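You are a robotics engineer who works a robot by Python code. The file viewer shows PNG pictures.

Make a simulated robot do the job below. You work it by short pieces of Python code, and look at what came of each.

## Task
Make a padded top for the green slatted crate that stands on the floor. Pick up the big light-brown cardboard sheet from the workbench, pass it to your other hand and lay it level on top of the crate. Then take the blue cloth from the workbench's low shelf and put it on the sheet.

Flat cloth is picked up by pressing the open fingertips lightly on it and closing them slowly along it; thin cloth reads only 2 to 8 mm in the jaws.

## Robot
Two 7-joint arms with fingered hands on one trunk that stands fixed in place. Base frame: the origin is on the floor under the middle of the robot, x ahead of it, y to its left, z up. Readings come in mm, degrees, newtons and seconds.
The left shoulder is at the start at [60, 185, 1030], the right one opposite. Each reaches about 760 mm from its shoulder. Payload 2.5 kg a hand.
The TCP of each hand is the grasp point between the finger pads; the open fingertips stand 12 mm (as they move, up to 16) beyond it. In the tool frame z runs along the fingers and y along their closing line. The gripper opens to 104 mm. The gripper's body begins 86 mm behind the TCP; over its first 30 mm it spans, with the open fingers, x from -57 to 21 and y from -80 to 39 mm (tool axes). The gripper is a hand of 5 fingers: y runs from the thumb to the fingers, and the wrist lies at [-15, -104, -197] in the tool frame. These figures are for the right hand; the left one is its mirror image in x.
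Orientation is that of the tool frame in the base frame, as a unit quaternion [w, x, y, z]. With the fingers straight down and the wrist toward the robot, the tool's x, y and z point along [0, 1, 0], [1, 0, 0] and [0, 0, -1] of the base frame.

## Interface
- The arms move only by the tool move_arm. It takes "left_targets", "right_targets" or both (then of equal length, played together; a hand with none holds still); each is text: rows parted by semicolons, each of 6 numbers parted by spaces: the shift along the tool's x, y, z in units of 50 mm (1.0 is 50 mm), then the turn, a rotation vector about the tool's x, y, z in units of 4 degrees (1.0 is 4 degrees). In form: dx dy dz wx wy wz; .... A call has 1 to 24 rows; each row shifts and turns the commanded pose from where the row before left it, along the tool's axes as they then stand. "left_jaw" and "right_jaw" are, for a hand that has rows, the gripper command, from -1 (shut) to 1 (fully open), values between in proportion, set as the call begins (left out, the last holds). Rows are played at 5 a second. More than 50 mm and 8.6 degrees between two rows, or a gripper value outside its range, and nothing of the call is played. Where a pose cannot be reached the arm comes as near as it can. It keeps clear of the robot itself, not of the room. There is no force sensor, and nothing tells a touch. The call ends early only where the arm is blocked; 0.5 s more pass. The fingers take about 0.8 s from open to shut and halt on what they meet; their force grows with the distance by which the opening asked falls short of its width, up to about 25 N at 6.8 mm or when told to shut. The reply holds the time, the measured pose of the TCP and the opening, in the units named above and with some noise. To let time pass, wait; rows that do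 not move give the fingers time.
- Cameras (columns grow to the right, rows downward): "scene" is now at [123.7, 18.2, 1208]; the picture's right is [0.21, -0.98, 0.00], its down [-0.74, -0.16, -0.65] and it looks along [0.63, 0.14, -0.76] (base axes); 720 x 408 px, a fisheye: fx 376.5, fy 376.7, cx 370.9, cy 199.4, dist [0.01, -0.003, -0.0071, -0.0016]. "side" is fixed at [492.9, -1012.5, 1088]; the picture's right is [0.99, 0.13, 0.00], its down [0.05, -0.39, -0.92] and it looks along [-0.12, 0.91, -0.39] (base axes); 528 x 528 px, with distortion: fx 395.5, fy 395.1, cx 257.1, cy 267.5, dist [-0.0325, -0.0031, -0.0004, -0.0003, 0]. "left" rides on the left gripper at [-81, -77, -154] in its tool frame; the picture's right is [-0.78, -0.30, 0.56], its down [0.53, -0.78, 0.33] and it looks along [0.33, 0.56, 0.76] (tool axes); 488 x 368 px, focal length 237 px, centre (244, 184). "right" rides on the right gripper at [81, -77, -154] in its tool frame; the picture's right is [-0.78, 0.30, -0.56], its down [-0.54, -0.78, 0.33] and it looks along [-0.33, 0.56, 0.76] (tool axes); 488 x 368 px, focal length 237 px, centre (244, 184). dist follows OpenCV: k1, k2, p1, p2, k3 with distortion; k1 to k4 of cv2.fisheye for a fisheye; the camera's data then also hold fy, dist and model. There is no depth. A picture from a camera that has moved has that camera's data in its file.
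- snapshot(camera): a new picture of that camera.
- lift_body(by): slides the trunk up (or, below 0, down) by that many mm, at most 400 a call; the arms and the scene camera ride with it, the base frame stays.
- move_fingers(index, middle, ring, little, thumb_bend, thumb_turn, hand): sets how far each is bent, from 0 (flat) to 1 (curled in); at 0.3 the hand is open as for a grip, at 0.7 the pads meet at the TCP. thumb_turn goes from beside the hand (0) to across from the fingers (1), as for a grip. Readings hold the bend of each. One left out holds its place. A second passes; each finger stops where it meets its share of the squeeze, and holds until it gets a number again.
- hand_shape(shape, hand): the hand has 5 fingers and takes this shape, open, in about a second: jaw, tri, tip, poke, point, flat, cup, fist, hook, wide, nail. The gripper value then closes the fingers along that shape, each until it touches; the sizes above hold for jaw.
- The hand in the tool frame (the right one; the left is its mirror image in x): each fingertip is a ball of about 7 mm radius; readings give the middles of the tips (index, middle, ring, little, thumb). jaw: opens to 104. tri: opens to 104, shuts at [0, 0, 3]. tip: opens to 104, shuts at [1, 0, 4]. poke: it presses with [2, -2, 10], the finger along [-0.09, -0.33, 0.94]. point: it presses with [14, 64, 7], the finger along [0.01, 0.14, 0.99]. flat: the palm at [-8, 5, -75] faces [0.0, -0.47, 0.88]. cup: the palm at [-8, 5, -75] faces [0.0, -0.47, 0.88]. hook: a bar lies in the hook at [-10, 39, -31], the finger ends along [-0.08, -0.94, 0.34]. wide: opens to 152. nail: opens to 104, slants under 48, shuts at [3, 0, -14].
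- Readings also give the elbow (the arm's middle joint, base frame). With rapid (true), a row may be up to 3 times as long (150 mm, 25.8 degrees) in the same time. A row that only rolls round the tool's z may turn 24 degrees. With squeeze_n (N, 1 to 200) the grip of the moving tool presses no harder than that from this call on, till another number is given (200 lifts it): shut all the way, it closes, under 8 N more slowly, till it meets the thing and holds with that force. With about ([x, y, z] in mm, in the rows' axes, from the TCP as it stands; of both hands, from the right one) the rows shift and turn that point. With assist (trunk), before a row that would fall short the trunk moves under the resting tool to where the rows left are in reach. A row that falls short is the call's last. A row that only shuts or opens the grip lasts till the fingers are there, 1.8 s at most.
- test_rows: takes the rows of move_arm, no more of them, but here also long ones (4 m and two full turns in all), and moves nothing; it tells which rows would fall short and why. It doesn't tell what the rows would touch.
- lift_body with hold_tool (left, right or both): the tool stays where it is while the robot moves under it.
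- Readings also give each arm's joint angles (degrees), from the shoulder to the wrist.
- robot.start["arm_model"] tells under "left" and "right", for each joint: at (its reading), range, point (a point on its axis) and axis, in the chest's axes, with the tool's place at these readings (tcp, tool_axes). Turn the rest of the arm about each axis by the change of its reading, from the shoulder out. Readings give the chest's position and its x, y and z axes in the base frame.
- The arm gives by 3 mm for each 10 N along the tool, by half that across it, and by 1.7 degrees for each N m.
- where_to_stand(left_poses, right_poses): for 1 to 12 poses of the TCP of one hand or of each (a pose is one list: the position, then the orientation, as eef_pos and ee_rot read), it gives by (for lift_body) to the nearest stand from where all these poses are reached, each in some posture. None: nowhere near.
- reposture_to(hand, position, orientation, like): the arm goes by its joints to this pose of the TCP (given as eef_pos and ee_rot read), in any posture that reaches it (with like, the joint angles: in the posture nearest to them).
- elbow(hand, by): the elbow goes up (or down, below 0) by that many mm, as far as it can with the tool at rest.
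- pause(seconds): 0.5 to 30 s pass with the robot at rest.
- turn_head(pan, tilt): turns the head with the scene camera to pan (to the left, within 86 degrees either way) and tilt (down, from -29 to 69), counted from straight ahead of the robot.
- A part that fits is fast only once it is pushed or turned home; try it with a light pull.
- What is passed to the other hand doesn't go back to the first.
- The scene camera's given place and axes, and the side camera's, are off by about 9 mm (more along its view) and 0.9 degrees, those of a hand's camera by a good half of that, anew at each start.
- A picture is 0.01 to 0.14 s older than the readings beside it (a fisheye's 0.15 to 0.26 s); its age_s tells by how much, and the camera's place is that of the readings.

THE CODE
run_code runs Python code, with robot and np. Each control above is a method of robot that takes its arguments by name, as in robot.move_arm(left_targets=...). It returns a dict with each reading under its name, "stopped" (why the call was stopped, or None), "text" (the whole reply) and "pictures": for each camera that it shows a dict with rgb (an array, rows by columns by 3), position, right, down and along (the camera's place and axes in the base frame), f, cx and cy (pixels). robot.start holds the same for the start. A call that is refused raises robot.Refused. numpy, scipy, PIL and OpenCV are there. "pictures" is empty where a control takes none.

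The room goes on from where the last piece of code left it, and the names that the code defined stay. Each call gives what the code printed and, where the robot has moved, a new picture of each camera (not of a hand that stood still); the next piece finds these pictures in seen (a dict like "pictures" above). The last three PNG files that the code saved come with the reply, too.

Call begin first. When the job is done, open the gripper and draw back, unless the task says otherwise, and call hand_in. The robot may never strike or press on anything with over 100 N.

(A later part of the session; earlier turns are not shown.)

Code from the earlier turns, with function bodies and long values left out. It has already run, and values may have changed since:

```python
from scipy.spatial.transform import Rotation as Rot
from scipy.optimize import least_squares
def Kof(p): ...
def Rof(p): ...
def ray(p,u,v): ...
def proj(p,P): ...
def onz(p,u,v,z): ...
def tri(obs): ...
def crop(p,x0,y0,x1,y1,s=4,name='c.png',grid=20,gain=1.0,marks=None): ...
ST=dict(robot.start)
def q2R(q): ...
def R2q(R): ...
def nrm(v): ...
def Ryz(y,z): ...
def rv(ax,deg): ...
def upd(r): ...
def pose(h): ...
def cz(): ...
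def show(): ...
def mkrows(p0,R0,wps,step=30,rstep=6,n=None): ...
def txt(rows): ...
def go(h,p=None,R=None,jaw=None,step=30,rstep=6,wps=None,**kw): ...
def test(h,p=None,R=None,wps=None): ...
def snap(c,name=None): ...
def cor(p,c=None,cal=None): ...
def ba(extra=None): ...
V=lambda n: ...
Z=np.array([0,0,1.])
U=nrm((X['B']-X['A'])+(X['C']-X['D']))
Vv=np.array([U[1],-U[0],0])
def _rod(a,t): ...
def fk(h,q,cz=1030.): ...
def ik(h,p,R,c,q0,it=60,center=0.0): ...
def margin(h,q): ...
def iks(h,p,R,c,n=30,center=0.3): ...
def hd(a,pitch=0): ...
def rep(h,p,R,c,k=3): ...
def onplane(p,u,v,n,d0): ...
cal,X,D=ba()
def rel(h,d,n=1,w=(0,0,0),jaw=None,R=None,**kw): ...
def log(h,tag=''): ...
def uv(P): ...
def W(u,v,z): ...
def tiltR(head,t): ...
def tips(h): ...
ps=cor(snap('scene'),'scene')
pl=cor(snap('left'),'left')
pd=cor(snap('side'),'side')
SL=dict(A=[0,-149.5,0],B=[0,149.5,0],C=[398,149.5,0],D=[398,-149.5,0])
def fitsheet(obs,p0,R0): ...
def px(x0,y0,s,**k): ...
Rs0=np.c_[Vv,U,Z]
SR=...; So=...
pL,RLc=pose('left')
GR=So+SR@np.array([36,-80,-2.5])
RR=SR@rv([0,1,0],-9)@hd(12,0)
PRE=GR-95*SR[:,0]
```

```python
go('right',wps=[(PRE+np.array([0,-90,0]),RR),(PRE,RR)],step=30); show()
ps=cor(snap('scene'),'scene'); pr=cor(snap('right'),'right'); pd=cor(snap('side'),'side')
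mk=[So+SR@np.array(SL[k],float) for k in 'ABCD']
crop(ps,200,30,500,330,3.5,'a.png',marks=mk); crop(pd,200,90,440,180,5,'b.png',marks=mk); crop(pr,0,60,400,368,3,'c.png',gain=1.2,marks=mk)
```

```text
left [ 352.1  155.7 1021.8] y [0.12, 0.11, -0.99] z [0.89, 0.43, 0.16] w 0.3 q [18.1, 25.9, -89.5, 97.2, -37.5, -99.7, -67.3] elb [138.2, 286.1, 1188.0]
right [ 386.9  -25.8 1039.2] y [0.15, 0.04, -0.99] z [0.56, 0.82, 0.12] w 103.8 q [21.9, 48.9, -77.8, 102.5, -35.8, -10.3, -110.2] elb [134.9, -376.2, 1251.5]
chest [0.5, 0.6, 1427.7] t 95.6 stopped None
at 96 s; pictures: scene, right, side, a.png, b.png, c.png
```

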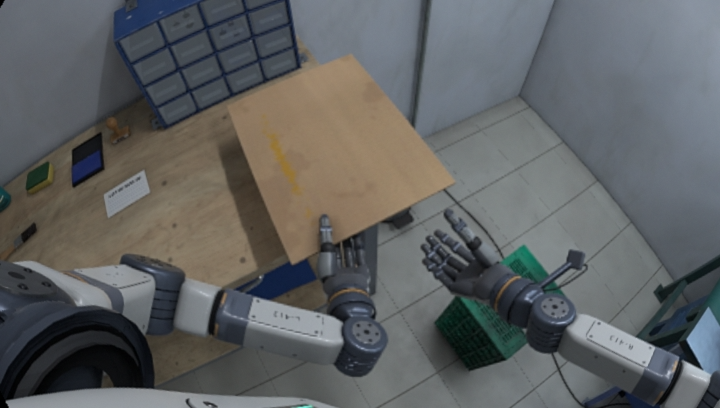

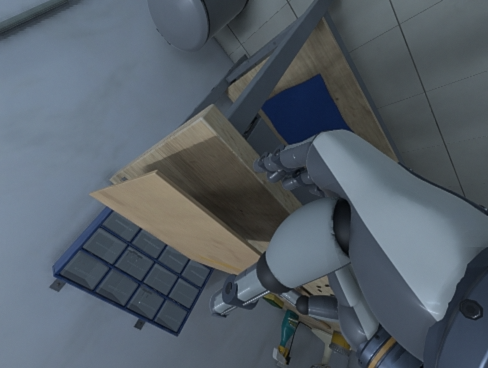

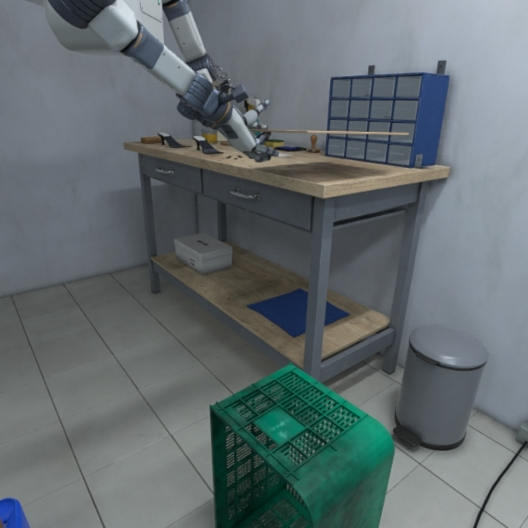

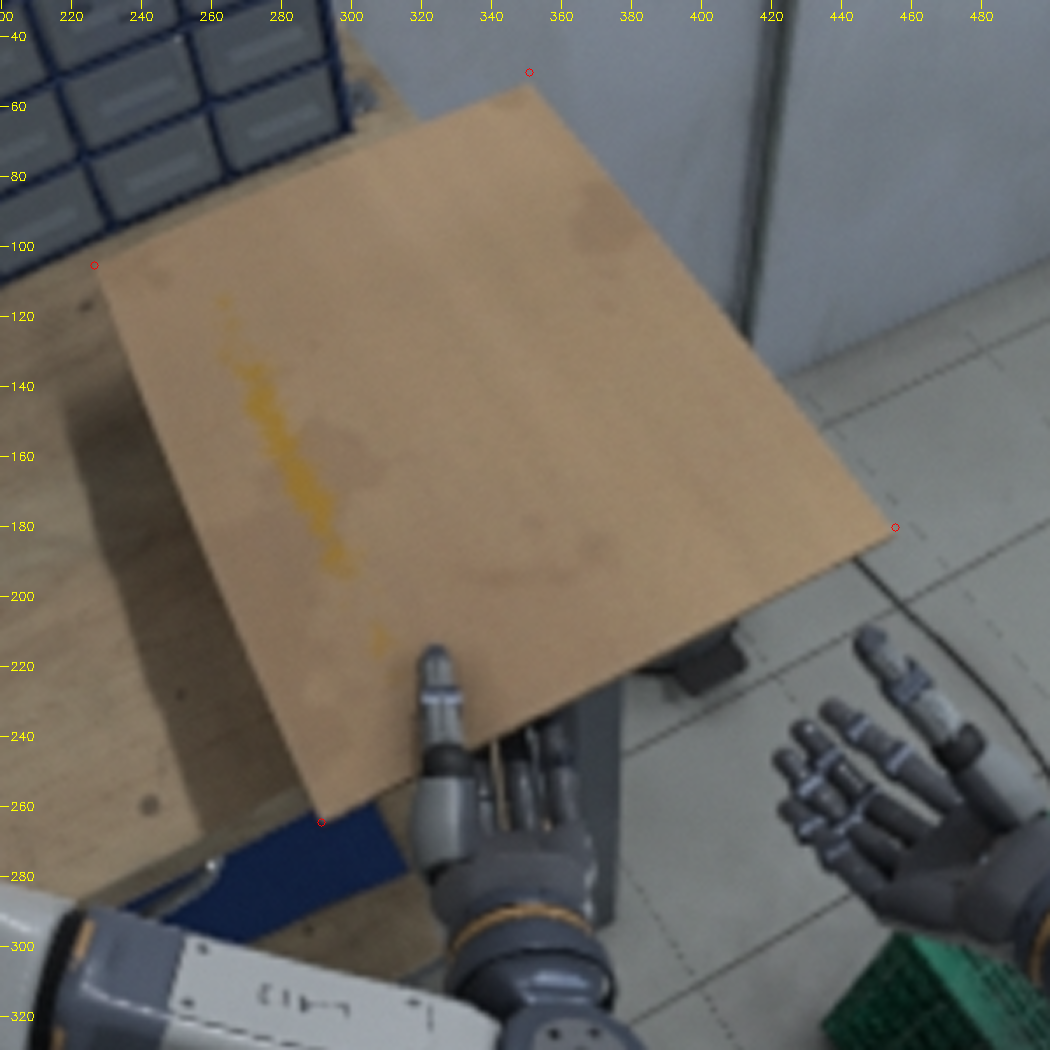

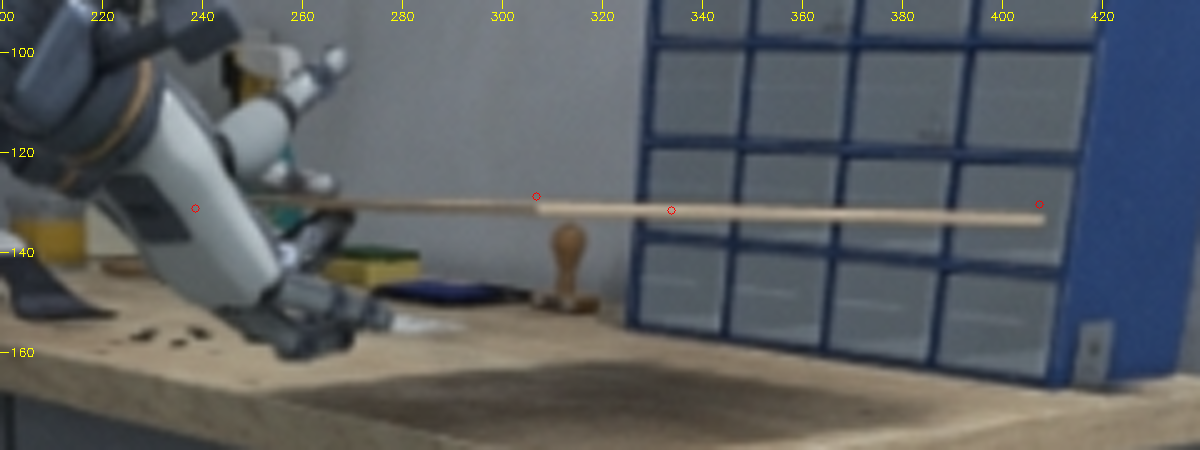

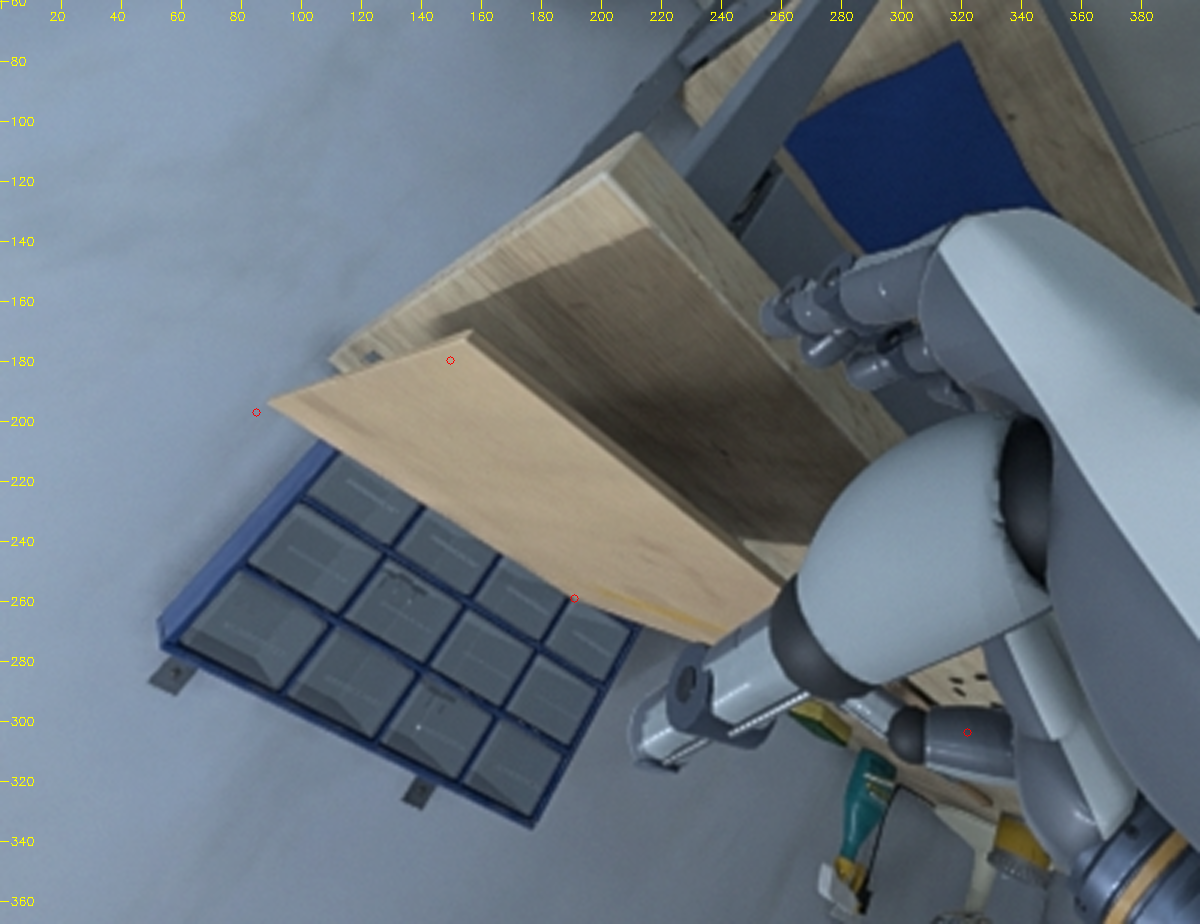

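```python
So,SR=fitsheet([(ps,px(200,30,3.5,A=(894,535),B=(322,820),C=(96,265),D=(526,84))),(pd,px(200,90,5,A=(536,203),D=(1045,214))),(pr,px(0,60,3,A=(463,337),D=(268,403),C=(574,598)))],So,SR)
print(So,np.round(SR,3).tolist()); pL,RLc=pose('left'); print('left TCP in sheet',SR.T@(pL-So))
GR=So+SR@np.array([37,-78,-4.5]); RR=SR@rv([0,1,0],-9)@hd(13,0); print(GR)
go('right',GR,RR,step=14)
rel('right',[0,0,0],n=4,jaw=-0.6); log('right'); print((tips('right')-So)@SR)
pr=cor(snap('right'),'right'); pd=cor(snap('side'),'side')
crop(pd,200,90,440,180,5,'b.png'); crop(pr,60,100,400,368,3.5,'c.png',gain=1.2)
```

```text
res [ 0.  -0.5  0.1  0.2 -0.5  0.1  1.2 -0.4  0.5  2.  -1.3  1.1 -0.1  0.8 -0.8  0.   0.4  0.2]
[ 376.    74.6 1030.9] [[0.728, -0.685, -0.008], [0.685, 0.727, 0.052], [-0.03, -0.043, 0.999]]
left TCP in sheet [38.4 75.8 -4.7]
[ 456.4   43.  1028.7]
 [ 455.7   42.6 1028.2] z [0.542, 0.833, 0.112] w 20.6 [0.62, 0.62, 0.62, 0.62, 0.62, 1.0] [-11.6, 16.9, 3.9] [0.0, -18.0, 2.7] c 1427.7
[[ 44.1 -82.2 -21.5]
 [ 40.  -65.6 -21.5]
 [ 32.2 -51.3 -23.7]
 [ 18.4 -39.6 -28.4]
 [ 36.  -77.1  13.2]]
at 100 s; pictures: scene, right, side, b.png, c.png
```

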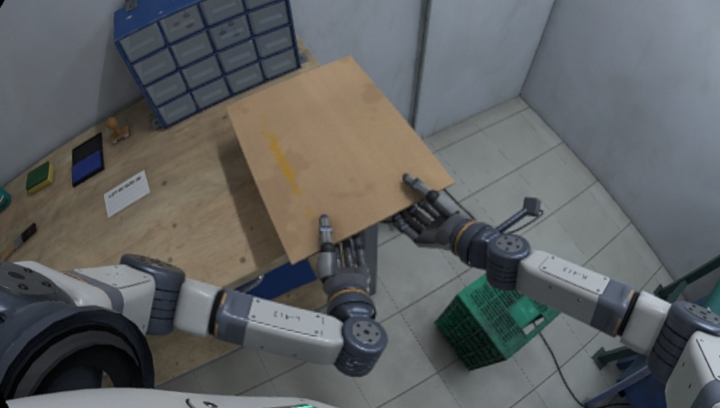

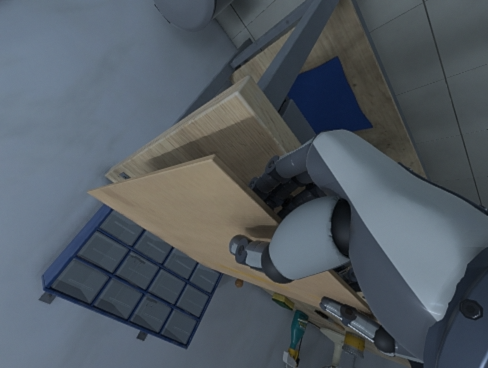

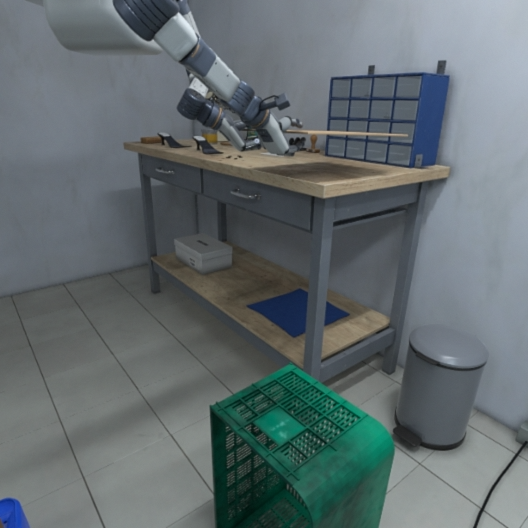

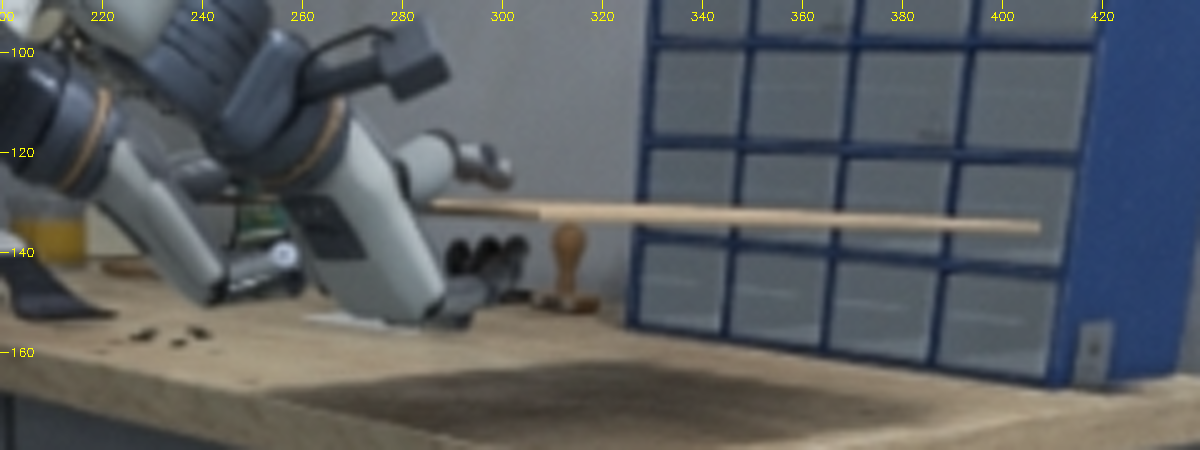

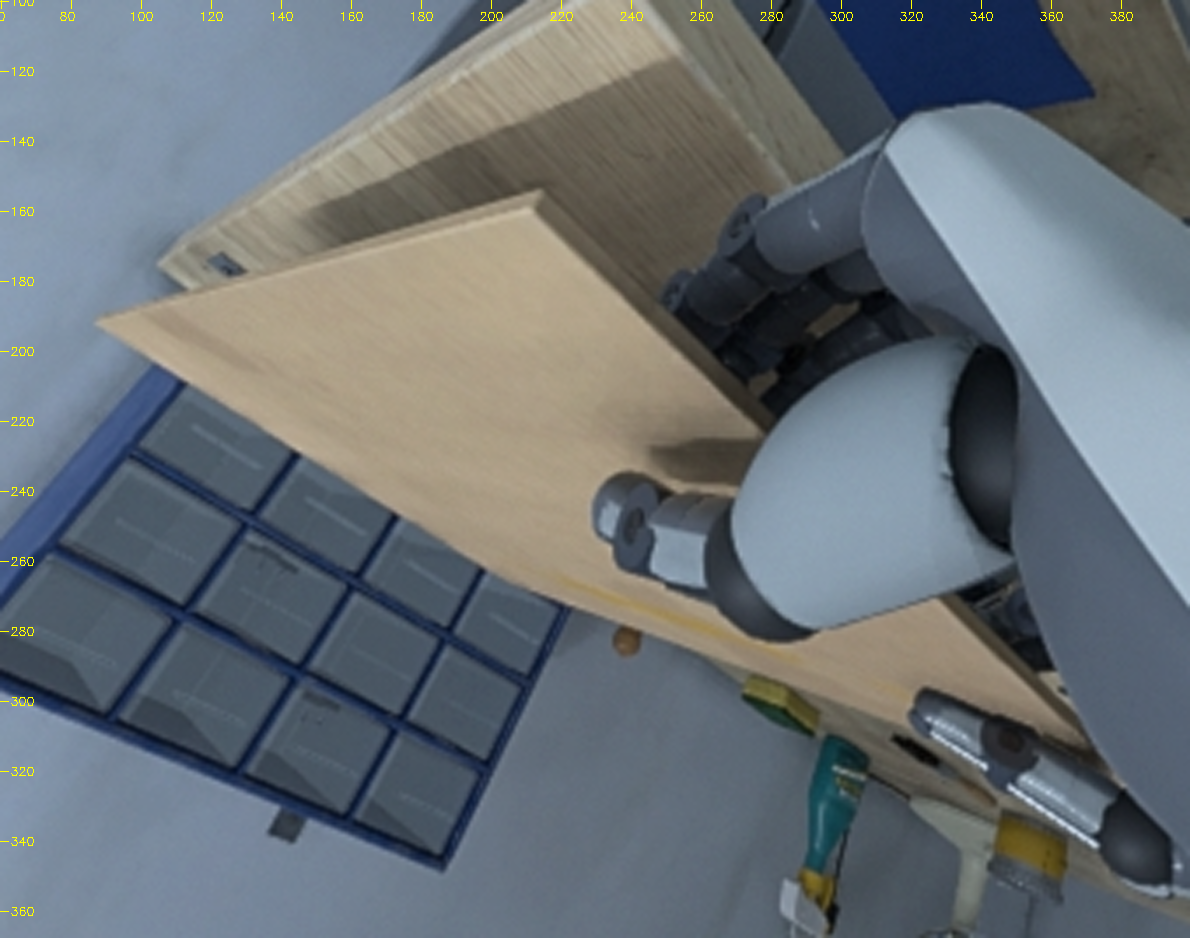

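```python
rel('right',[0,0,0],n=7,jaw=-1); log('right'); print(ST['right_fingertips']); log('left')
pr=cor(snap('right'),'right'); pd=cor(snap('side'),'side')
crop(pd,200,90,440,180,5,'b.png'); crop(pr,60,100,400,368,3.5,'c.png',gain=1.2)
```

```text
[ 455.7   42.7 1028. ] z [0.542, 0.833, 0.112] w 0.2 [0.7, 0.71, 0.71, 0.72, 0.68, 1.0] [-10.6, 4.5, 3.2] [1.0, -10.1, 3.5] c 1427.7
[[6.7, 4.7, 4.9], [-10.6, 4.5, 3.2], [-28.1, 3.2, 1.4], [-43.0, 1.6, -12.1], [1.0, -10.1, 3.5]]
 [ 352.1  155.5 1022. ] z [0.889, 0.429, 0.161] w 0.3 [0.7, 0.71, 0.71, 0.72, 0.68, 1.0] [11.6, 4.5, 4.0] [0.1, -10.3, 2.3] c 1427.7
at 103 s; pictures: scene, right, side, b.png, c.png
```

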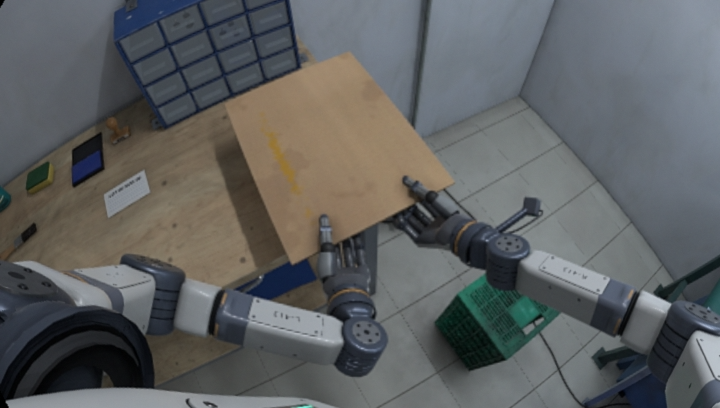

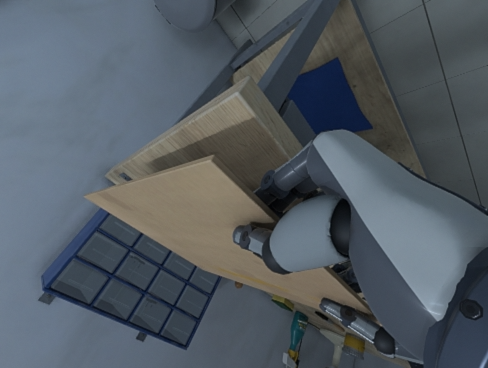

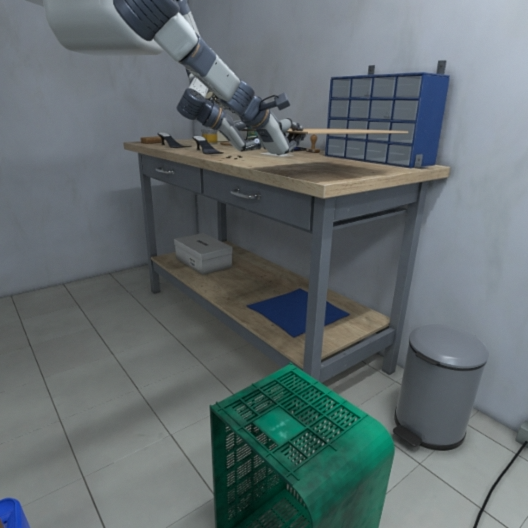

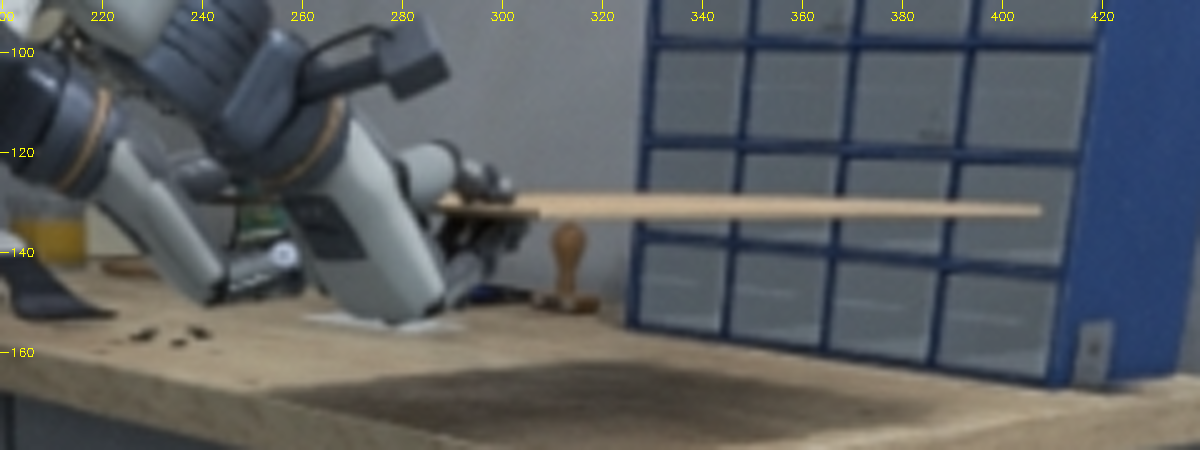

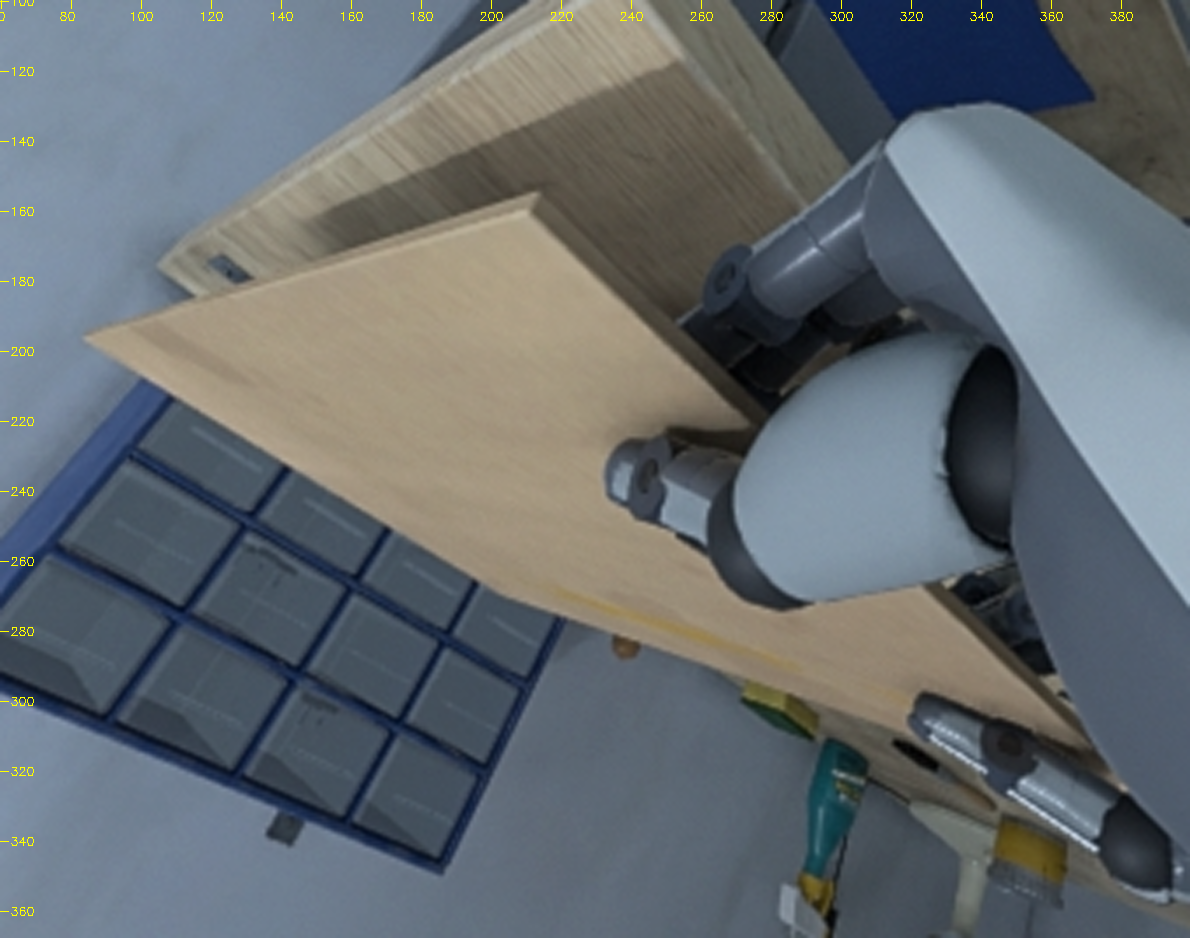

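```python
rel('left',[0,0,0],n=3,jaw=-0.7); log('left')
rel('left',[0,0,0],n=3,jaw=0.2); log('left')
rel('left',-85*nrm(SR[:,0]-0.3*SR[:,1]),n=7); show()
ps=cor(snap('scene'),'scene'); pr=cor(snap('right'),'right'); pd=cor(snap('side'),'side')
crop(ps,200,30,500,330,3.5,'a.png'); crop(pd,200,90,440,180,5,'b.png'); crop(pr,60,100,400,368,3.5,'c.png',gain=1.2)
```

```text
[ 352.1  155.7 1022.1] z [0.886, 0.433, 0.164] w 17.1 [0.64, 0.64, 0.64, 0.64, 0.63, 1.0] [11.5, 14.8, 3.5] [0.2, -16.5, 3.2] c 1427.7
 [ 352.1  155.7 1022. ] z [0.887, 0.433, 0.163] w 62.4 [0.46, 0.46, 0.46, 0.46, 0.46, 1.0] [10.5, 38.0, 3.7] [0.2, -38.5, 2.5] c 1427.7
left [ 277.1  118.4 1025.6] y [0.13, 0.12, -0.99] z [0.89, 0.43, 0.16] w 62.4 q [5.3, 19.6, -88.9, 97.0, -50.4, -106.0, -69.4] elb [82.2, 255.2, 1171.5]
right [ 455.6   42.6 1028. ] y [0.12, 0.05, -0.99] z [0.54, 0.83, 0.11] w 0.2 q [39.1, 31.8, -89.5, 83.8, -25.0, -8.6, -109.3] elb [208.6, -308.9, 1243.6]
chest [-0.3, 1.0, 1431.0] t 107.1 stopped None
at 107 s; pictures: scene, left, side, a.png, b.png, c.png
```

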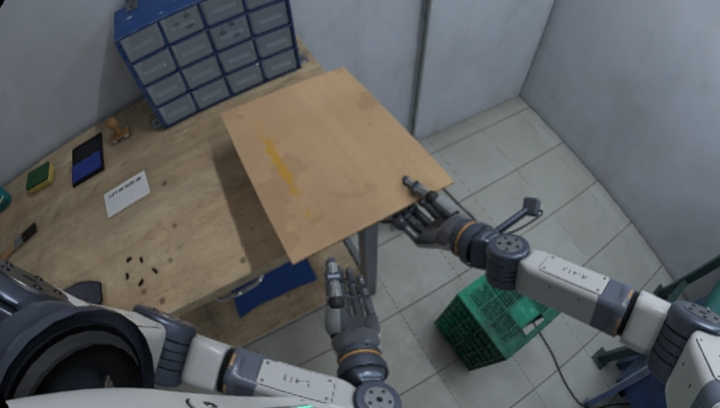

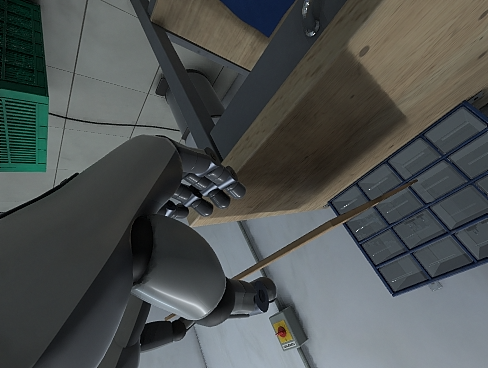

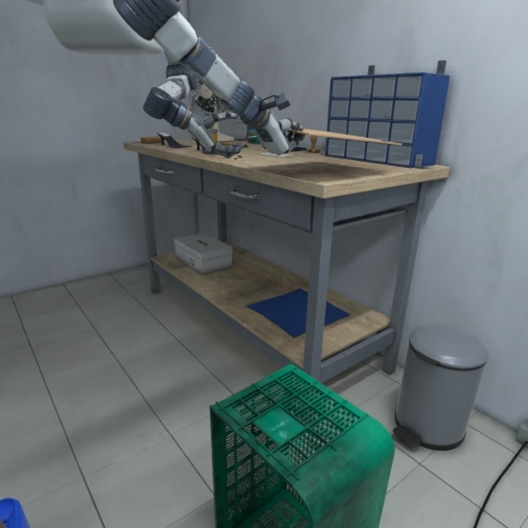

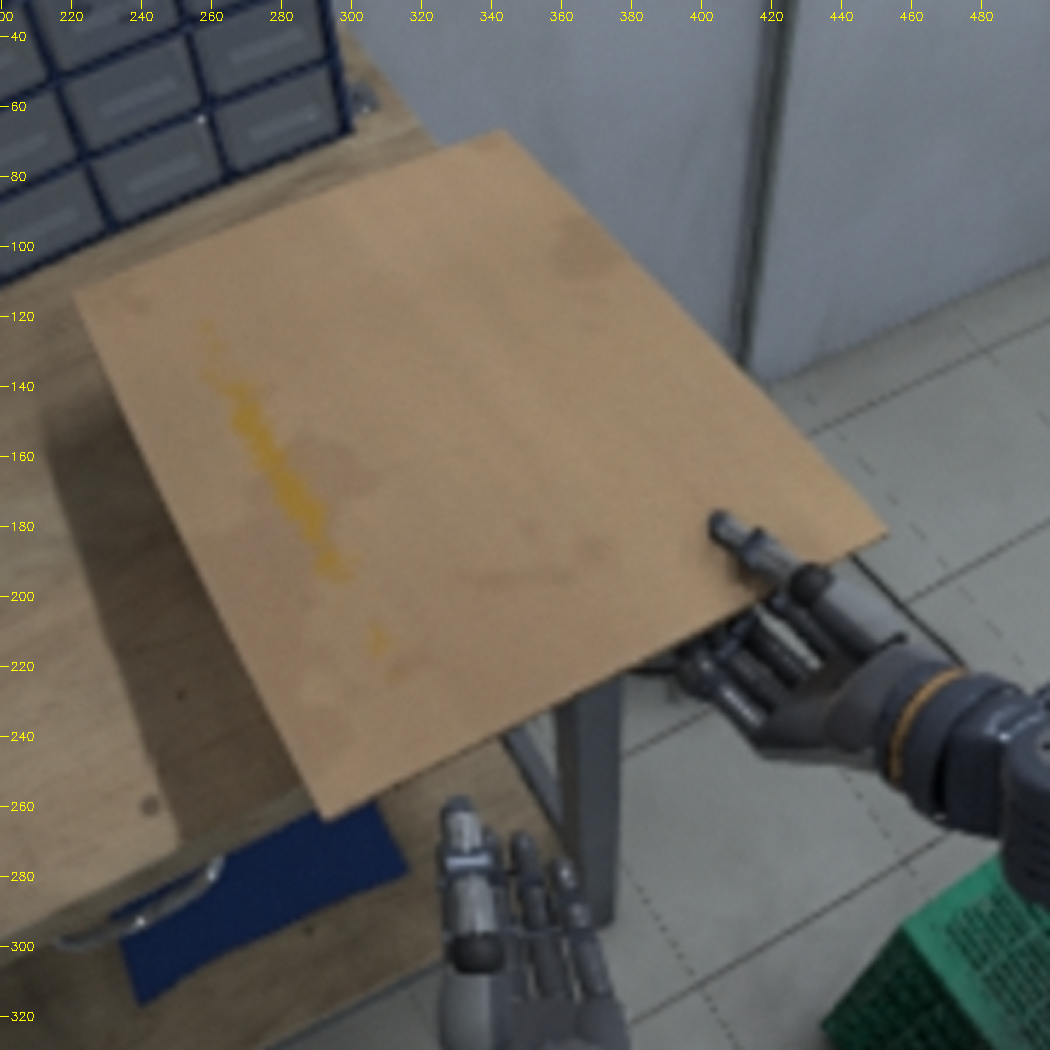

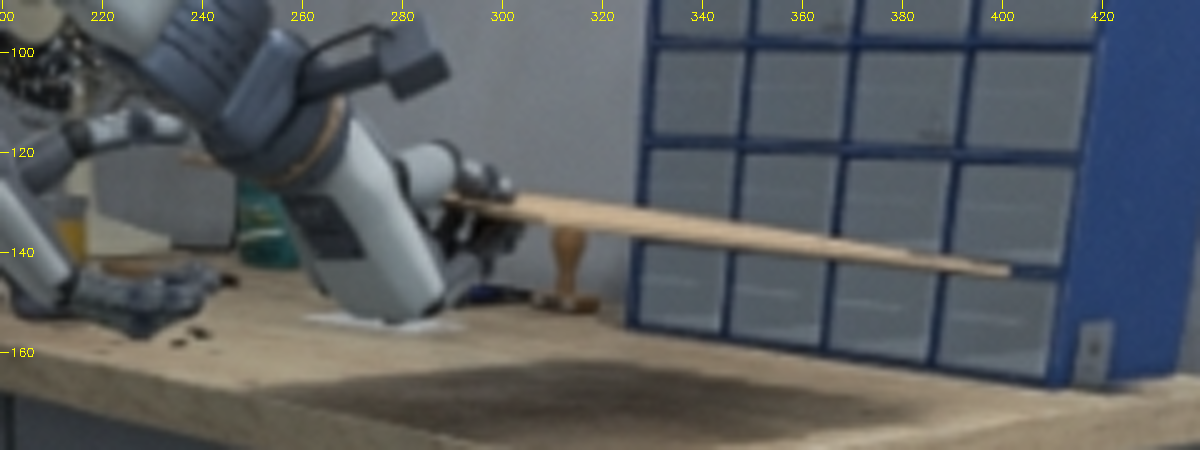

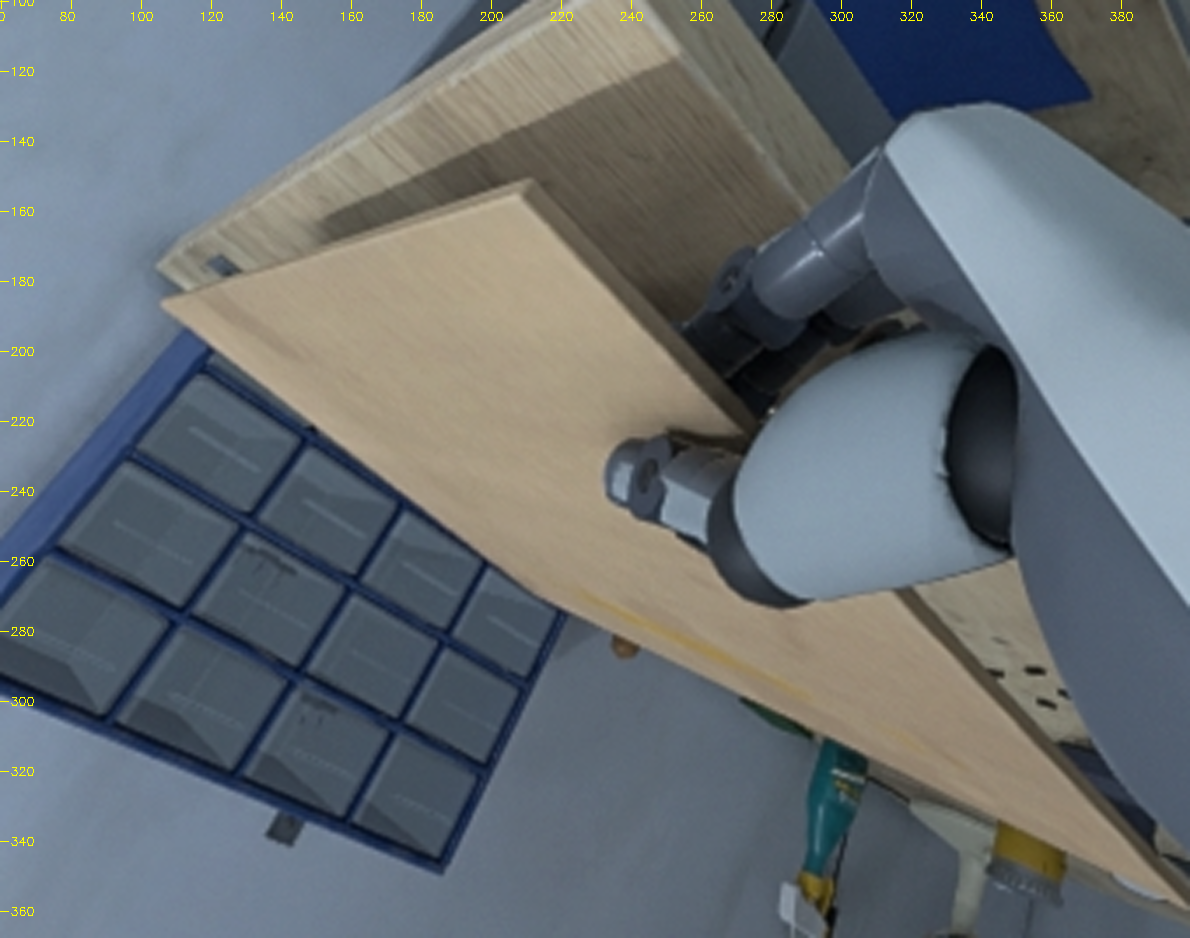

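```python
So,SR=fitsheet([(ps,px(200,30,3.5,A=(888,532),B=(328,820),C=(72,295),D=(501,129))),(pd,px(200,90,5,D=(1009,267))),(pr,px(60,100,3.5,A=(521,194),D=(161,303)))],So,SR)
pR,RRc=pose('right'); print(So,np.round(SR,3).tolist(),'TCP in sheet',SR.T@(pR-So))
Tso=RRc.T@(So-pR); TSR=RRc.T@SR   # sheet in the tool frame
def hand_for(So_,SR_):
    R=SR_@TSR.T; return So_-R@Tso,R
def flat(head): return rv(Z,head)
CRm=(X['CR1']+X['CR4'])/2; CW=nrm((X['CR1']-X['CR4'])*[1,1,0]); EL=np.array([CW[1],-CW[0],0]); print(CRm,EL,np.degrees(np.arctan2(EL[1],EL[0])))
for n,q in(('scene6',((532.2,234.5),(581,295))),('scene0',((564,245),(635,314.5))),('scene1',((337,113),(437.5,123.5)))):
    print(n,[np.round([(onz(V(n),*a,465)-CRm)@EL,(onz(V(n),*a,465)-CRm)@CW]) for a in q])
HC=np.degrees(np.arctan2(EL[1],EL[0]))
p1,R1=hand_for(So,flat(43.5)); p1=pR+Z*10
p3,R3=hand_for(CRm-62*EL+Z*(1040-CRm[2]),flat(HC))
print(p3,np.round(R3,2).tolist())
print(test('right',wps=[(p1,R1),((p1+p3)/2+[40,0,0],rv(Z,-42)@R1),(p3,R3)]))
for c in(1030,950): rep('right',p3-Z*570,R3,c)
```

```text
res [ 0.   0.3 -0.9  0.4 -0.2  0.1  0.6 -0.2 -0.9  1.1 -0.4 -0.2 -0.5  0.5]
[ 374.8   71.7 1039.2] [[0.688, -0.719, 0.103], [0.72, 0.694, 0.033], [-0.095, 0.051, 0.994]] TCP in sheet [ 35.6 -78.8  -3.8]
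[ 386.5 -253.5  464.8] [ 0.7 -0.7  0. ] -42.082803699497084
scene6 [array([293., 126.]), array([ 294., -123.])]
scene0 [array([288., 128.]), array([ 288., -125.])]
scene1 [array([286., 128.]), array([ 285., -125.])]
[ 314.1 -294.3 1036.2] [[-0.53, 0.09, 0.84], [-0.84, -0.22, -0.5], [0.14, -0.97, 0.19]]
every row is in reach
right fingertips at the last pose, as now bent (base frame): [[317.0, -301.0, 1031.0], [324.0, -286.0, 1030.0], [330.0, -270.0, 1031.0], [328.0, -252.0, 1024.0], [316.0, -293.0, 1045.0]]
    right 1030 [3, 16, -71, 41, -58, -68, -39] m39 elb [  81. -244.  767.] wr [ 146. -160.  528.]
    right 1030 [-5, 11, -43, 42, 98, 59, 137] m34 elb [  51. -225.  762.] wr [ 146. -160.  528.]
    right 1030 [-8, 8, -30, 41, -94, -54, -43] m31 elb [  41. -210.  761.] wr [ 146. -160.  528.]
    right 950 [-14, 27, -46, 80, -65, -68, -65] m47 elb [  12. -294.  707.] wr [ 146. -160.  528.]
    right 950 [-22, 18, -29, 80, 103, 57, 111] m41 elb [ -21. -258.  702.] wr [ 146. -160.  528.]
    right 950 [-25, 12, -20, 80, -84, -50, -71] m35 elb [ -35. -233.  701.] wr [ 146. -160.  528.]
at 107 s; pictures: scene, side
```

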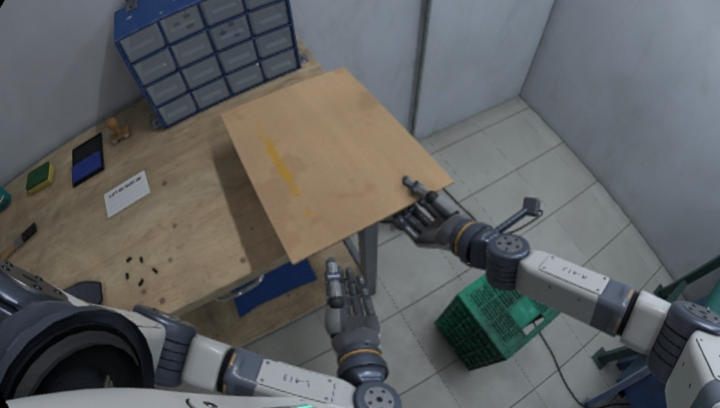

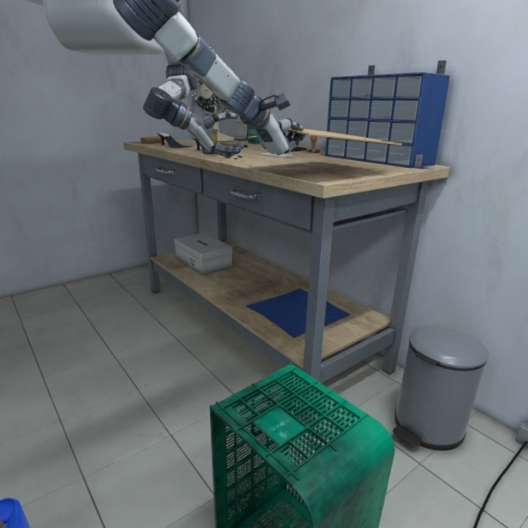

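```python
go('right',p1+25*Vv,R1,step=8,rstep=1.5)
go('right',wps=[((p1+p3)/2+[50,0,0],rv(Z,-42)@R1)],step=12,rstep=2.5)
go('right',p3,R3,step=12,rstep=2.5); show()
upd(robot.turn_head(pan=-25,tilt=62))
ps=cor(snap('scene'),'scene'); pr=cor(snap('right'),'right'); pd=cor(snap('side'),'side')
def sheet_now():
    p,R=pose('right'); return p+R@Tso,R@TSR
def corners(So,SR): return [So+SR@np.array(SL[k],float) for k in 'ABCD']
mk=corners(*sheet_now())
crop(ps,150,0,600,408,2.5,'a.png',marks=mk); crop(pr,60,100,400,368,3.5,'c.png',gain=1.2,marks=mk)
```

```text
left [ 277.5  118.6 1025.5] y [0.13, 0.12, -0.99] z [0.89, 0.43, 0.16] w 62.4 q [5.3, 19.6, -89.0, 96.9, -50.4, -106.0, -69.3] elb [85.4, 257.9, 1170.4]
right [ 313.5 -294.5 1037.8] y [0.09, -0.22, -0.97] z [0.84, -0.5, 0.19] w 0.2 q [-23.2, 34.9, -39.9, 108.3, -58.9, -75.0, -81.6] elb [-18.0, -328.6, 1212.0]
chest [-0.2, 0.9, 1430.9] t 116.5 stopped None
at 118 s; pictures: scene, right, side, a.png, c.png
```

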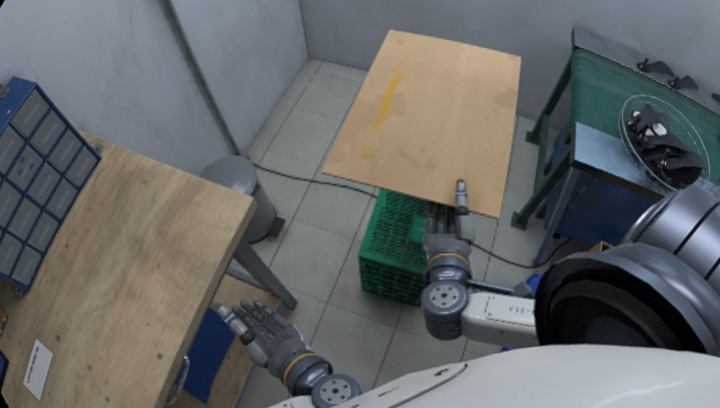

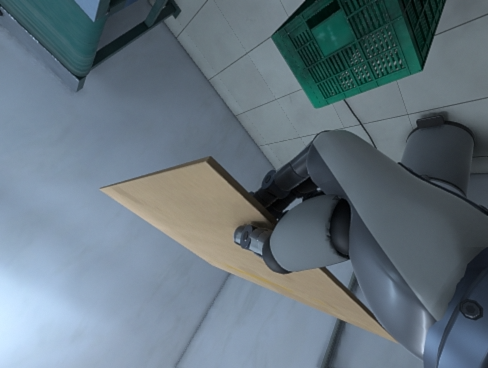

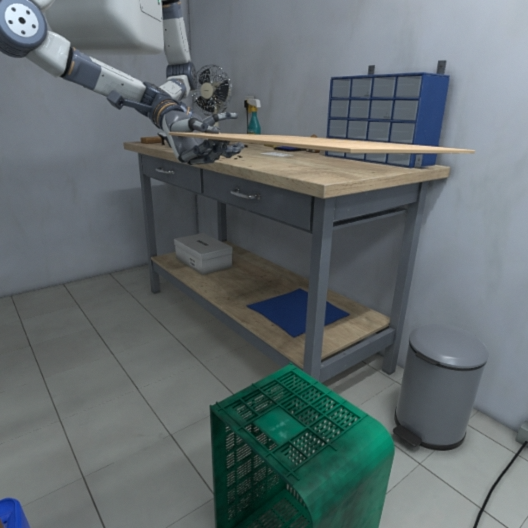

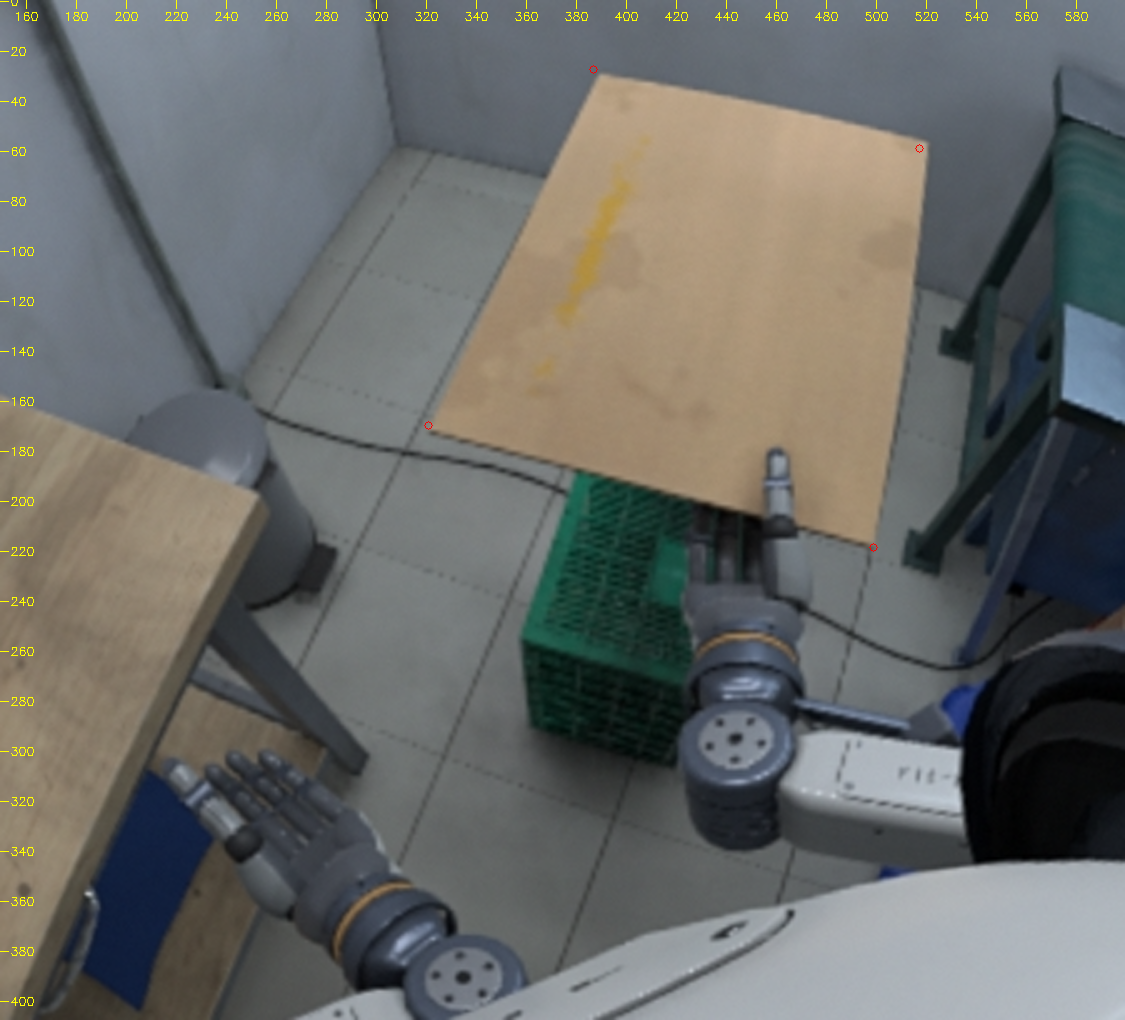

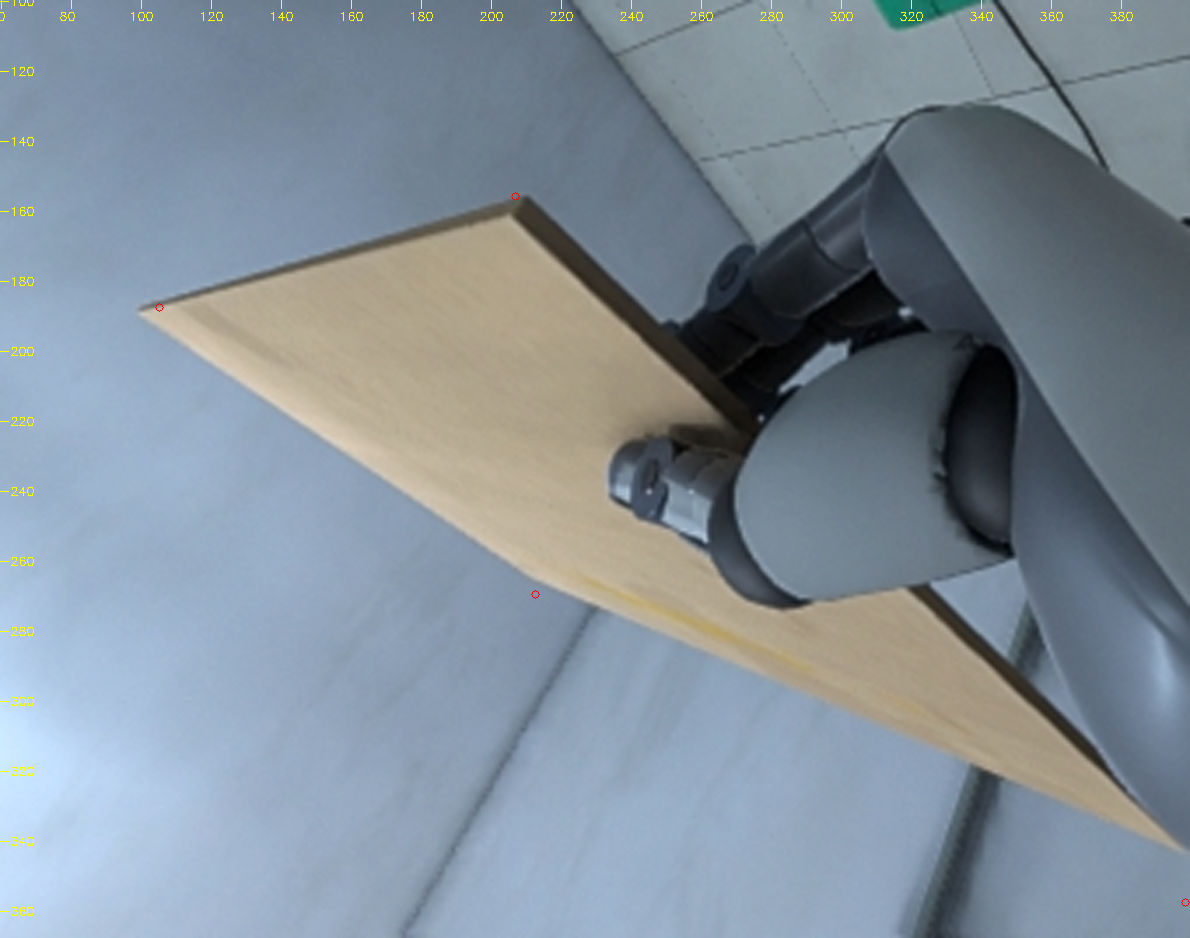

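```python
upd(robot.lift_body(by=-400)); show()
upd(robot.turn_head(pan=-30,tilt=58))
ps=cor(snap('scene'),'scene'); pr=cor(snap('right'),'right'); pd=cor(snap('side'),'side')
mk=corners(*sheet_now())
crop(ps,150,0,600,408,2.5,'a.png',marks=mk); crop(pd,120,220,500,528,3,'b.png',marks=mk,gain=1.2); crop(pr,60,0,488,368,2.8,'c.png',gain=1.2,marks=mk+[X['CR1'],X['CR4']])
```

```text
left [277.2 118.9 625.5] y [0.13, 0.12, -0.99] z [0.89, 0.43, 0.17] w 62.4 q [5.2, 19.5, -88.8, 96.3, -50.5, -105.6, -69.0] elb [83.2, 256.3, 776.5]
right [ 315.1 -294.6  639.5] y [0.09, -0.22, -0.97] z [0.84, -0.5, 0.19] w 0.2 q [-22.3, 35.5, -41.1, 107.8, -58.1, -75.6, -81.0] elb [-13.0, -330.5, 816.6]
chest [0.6, -0.3, 1031.2] t 123.3 stopped None
at 124 s; pictures: scene, right, left, side, a.png, b.png, c.png
```

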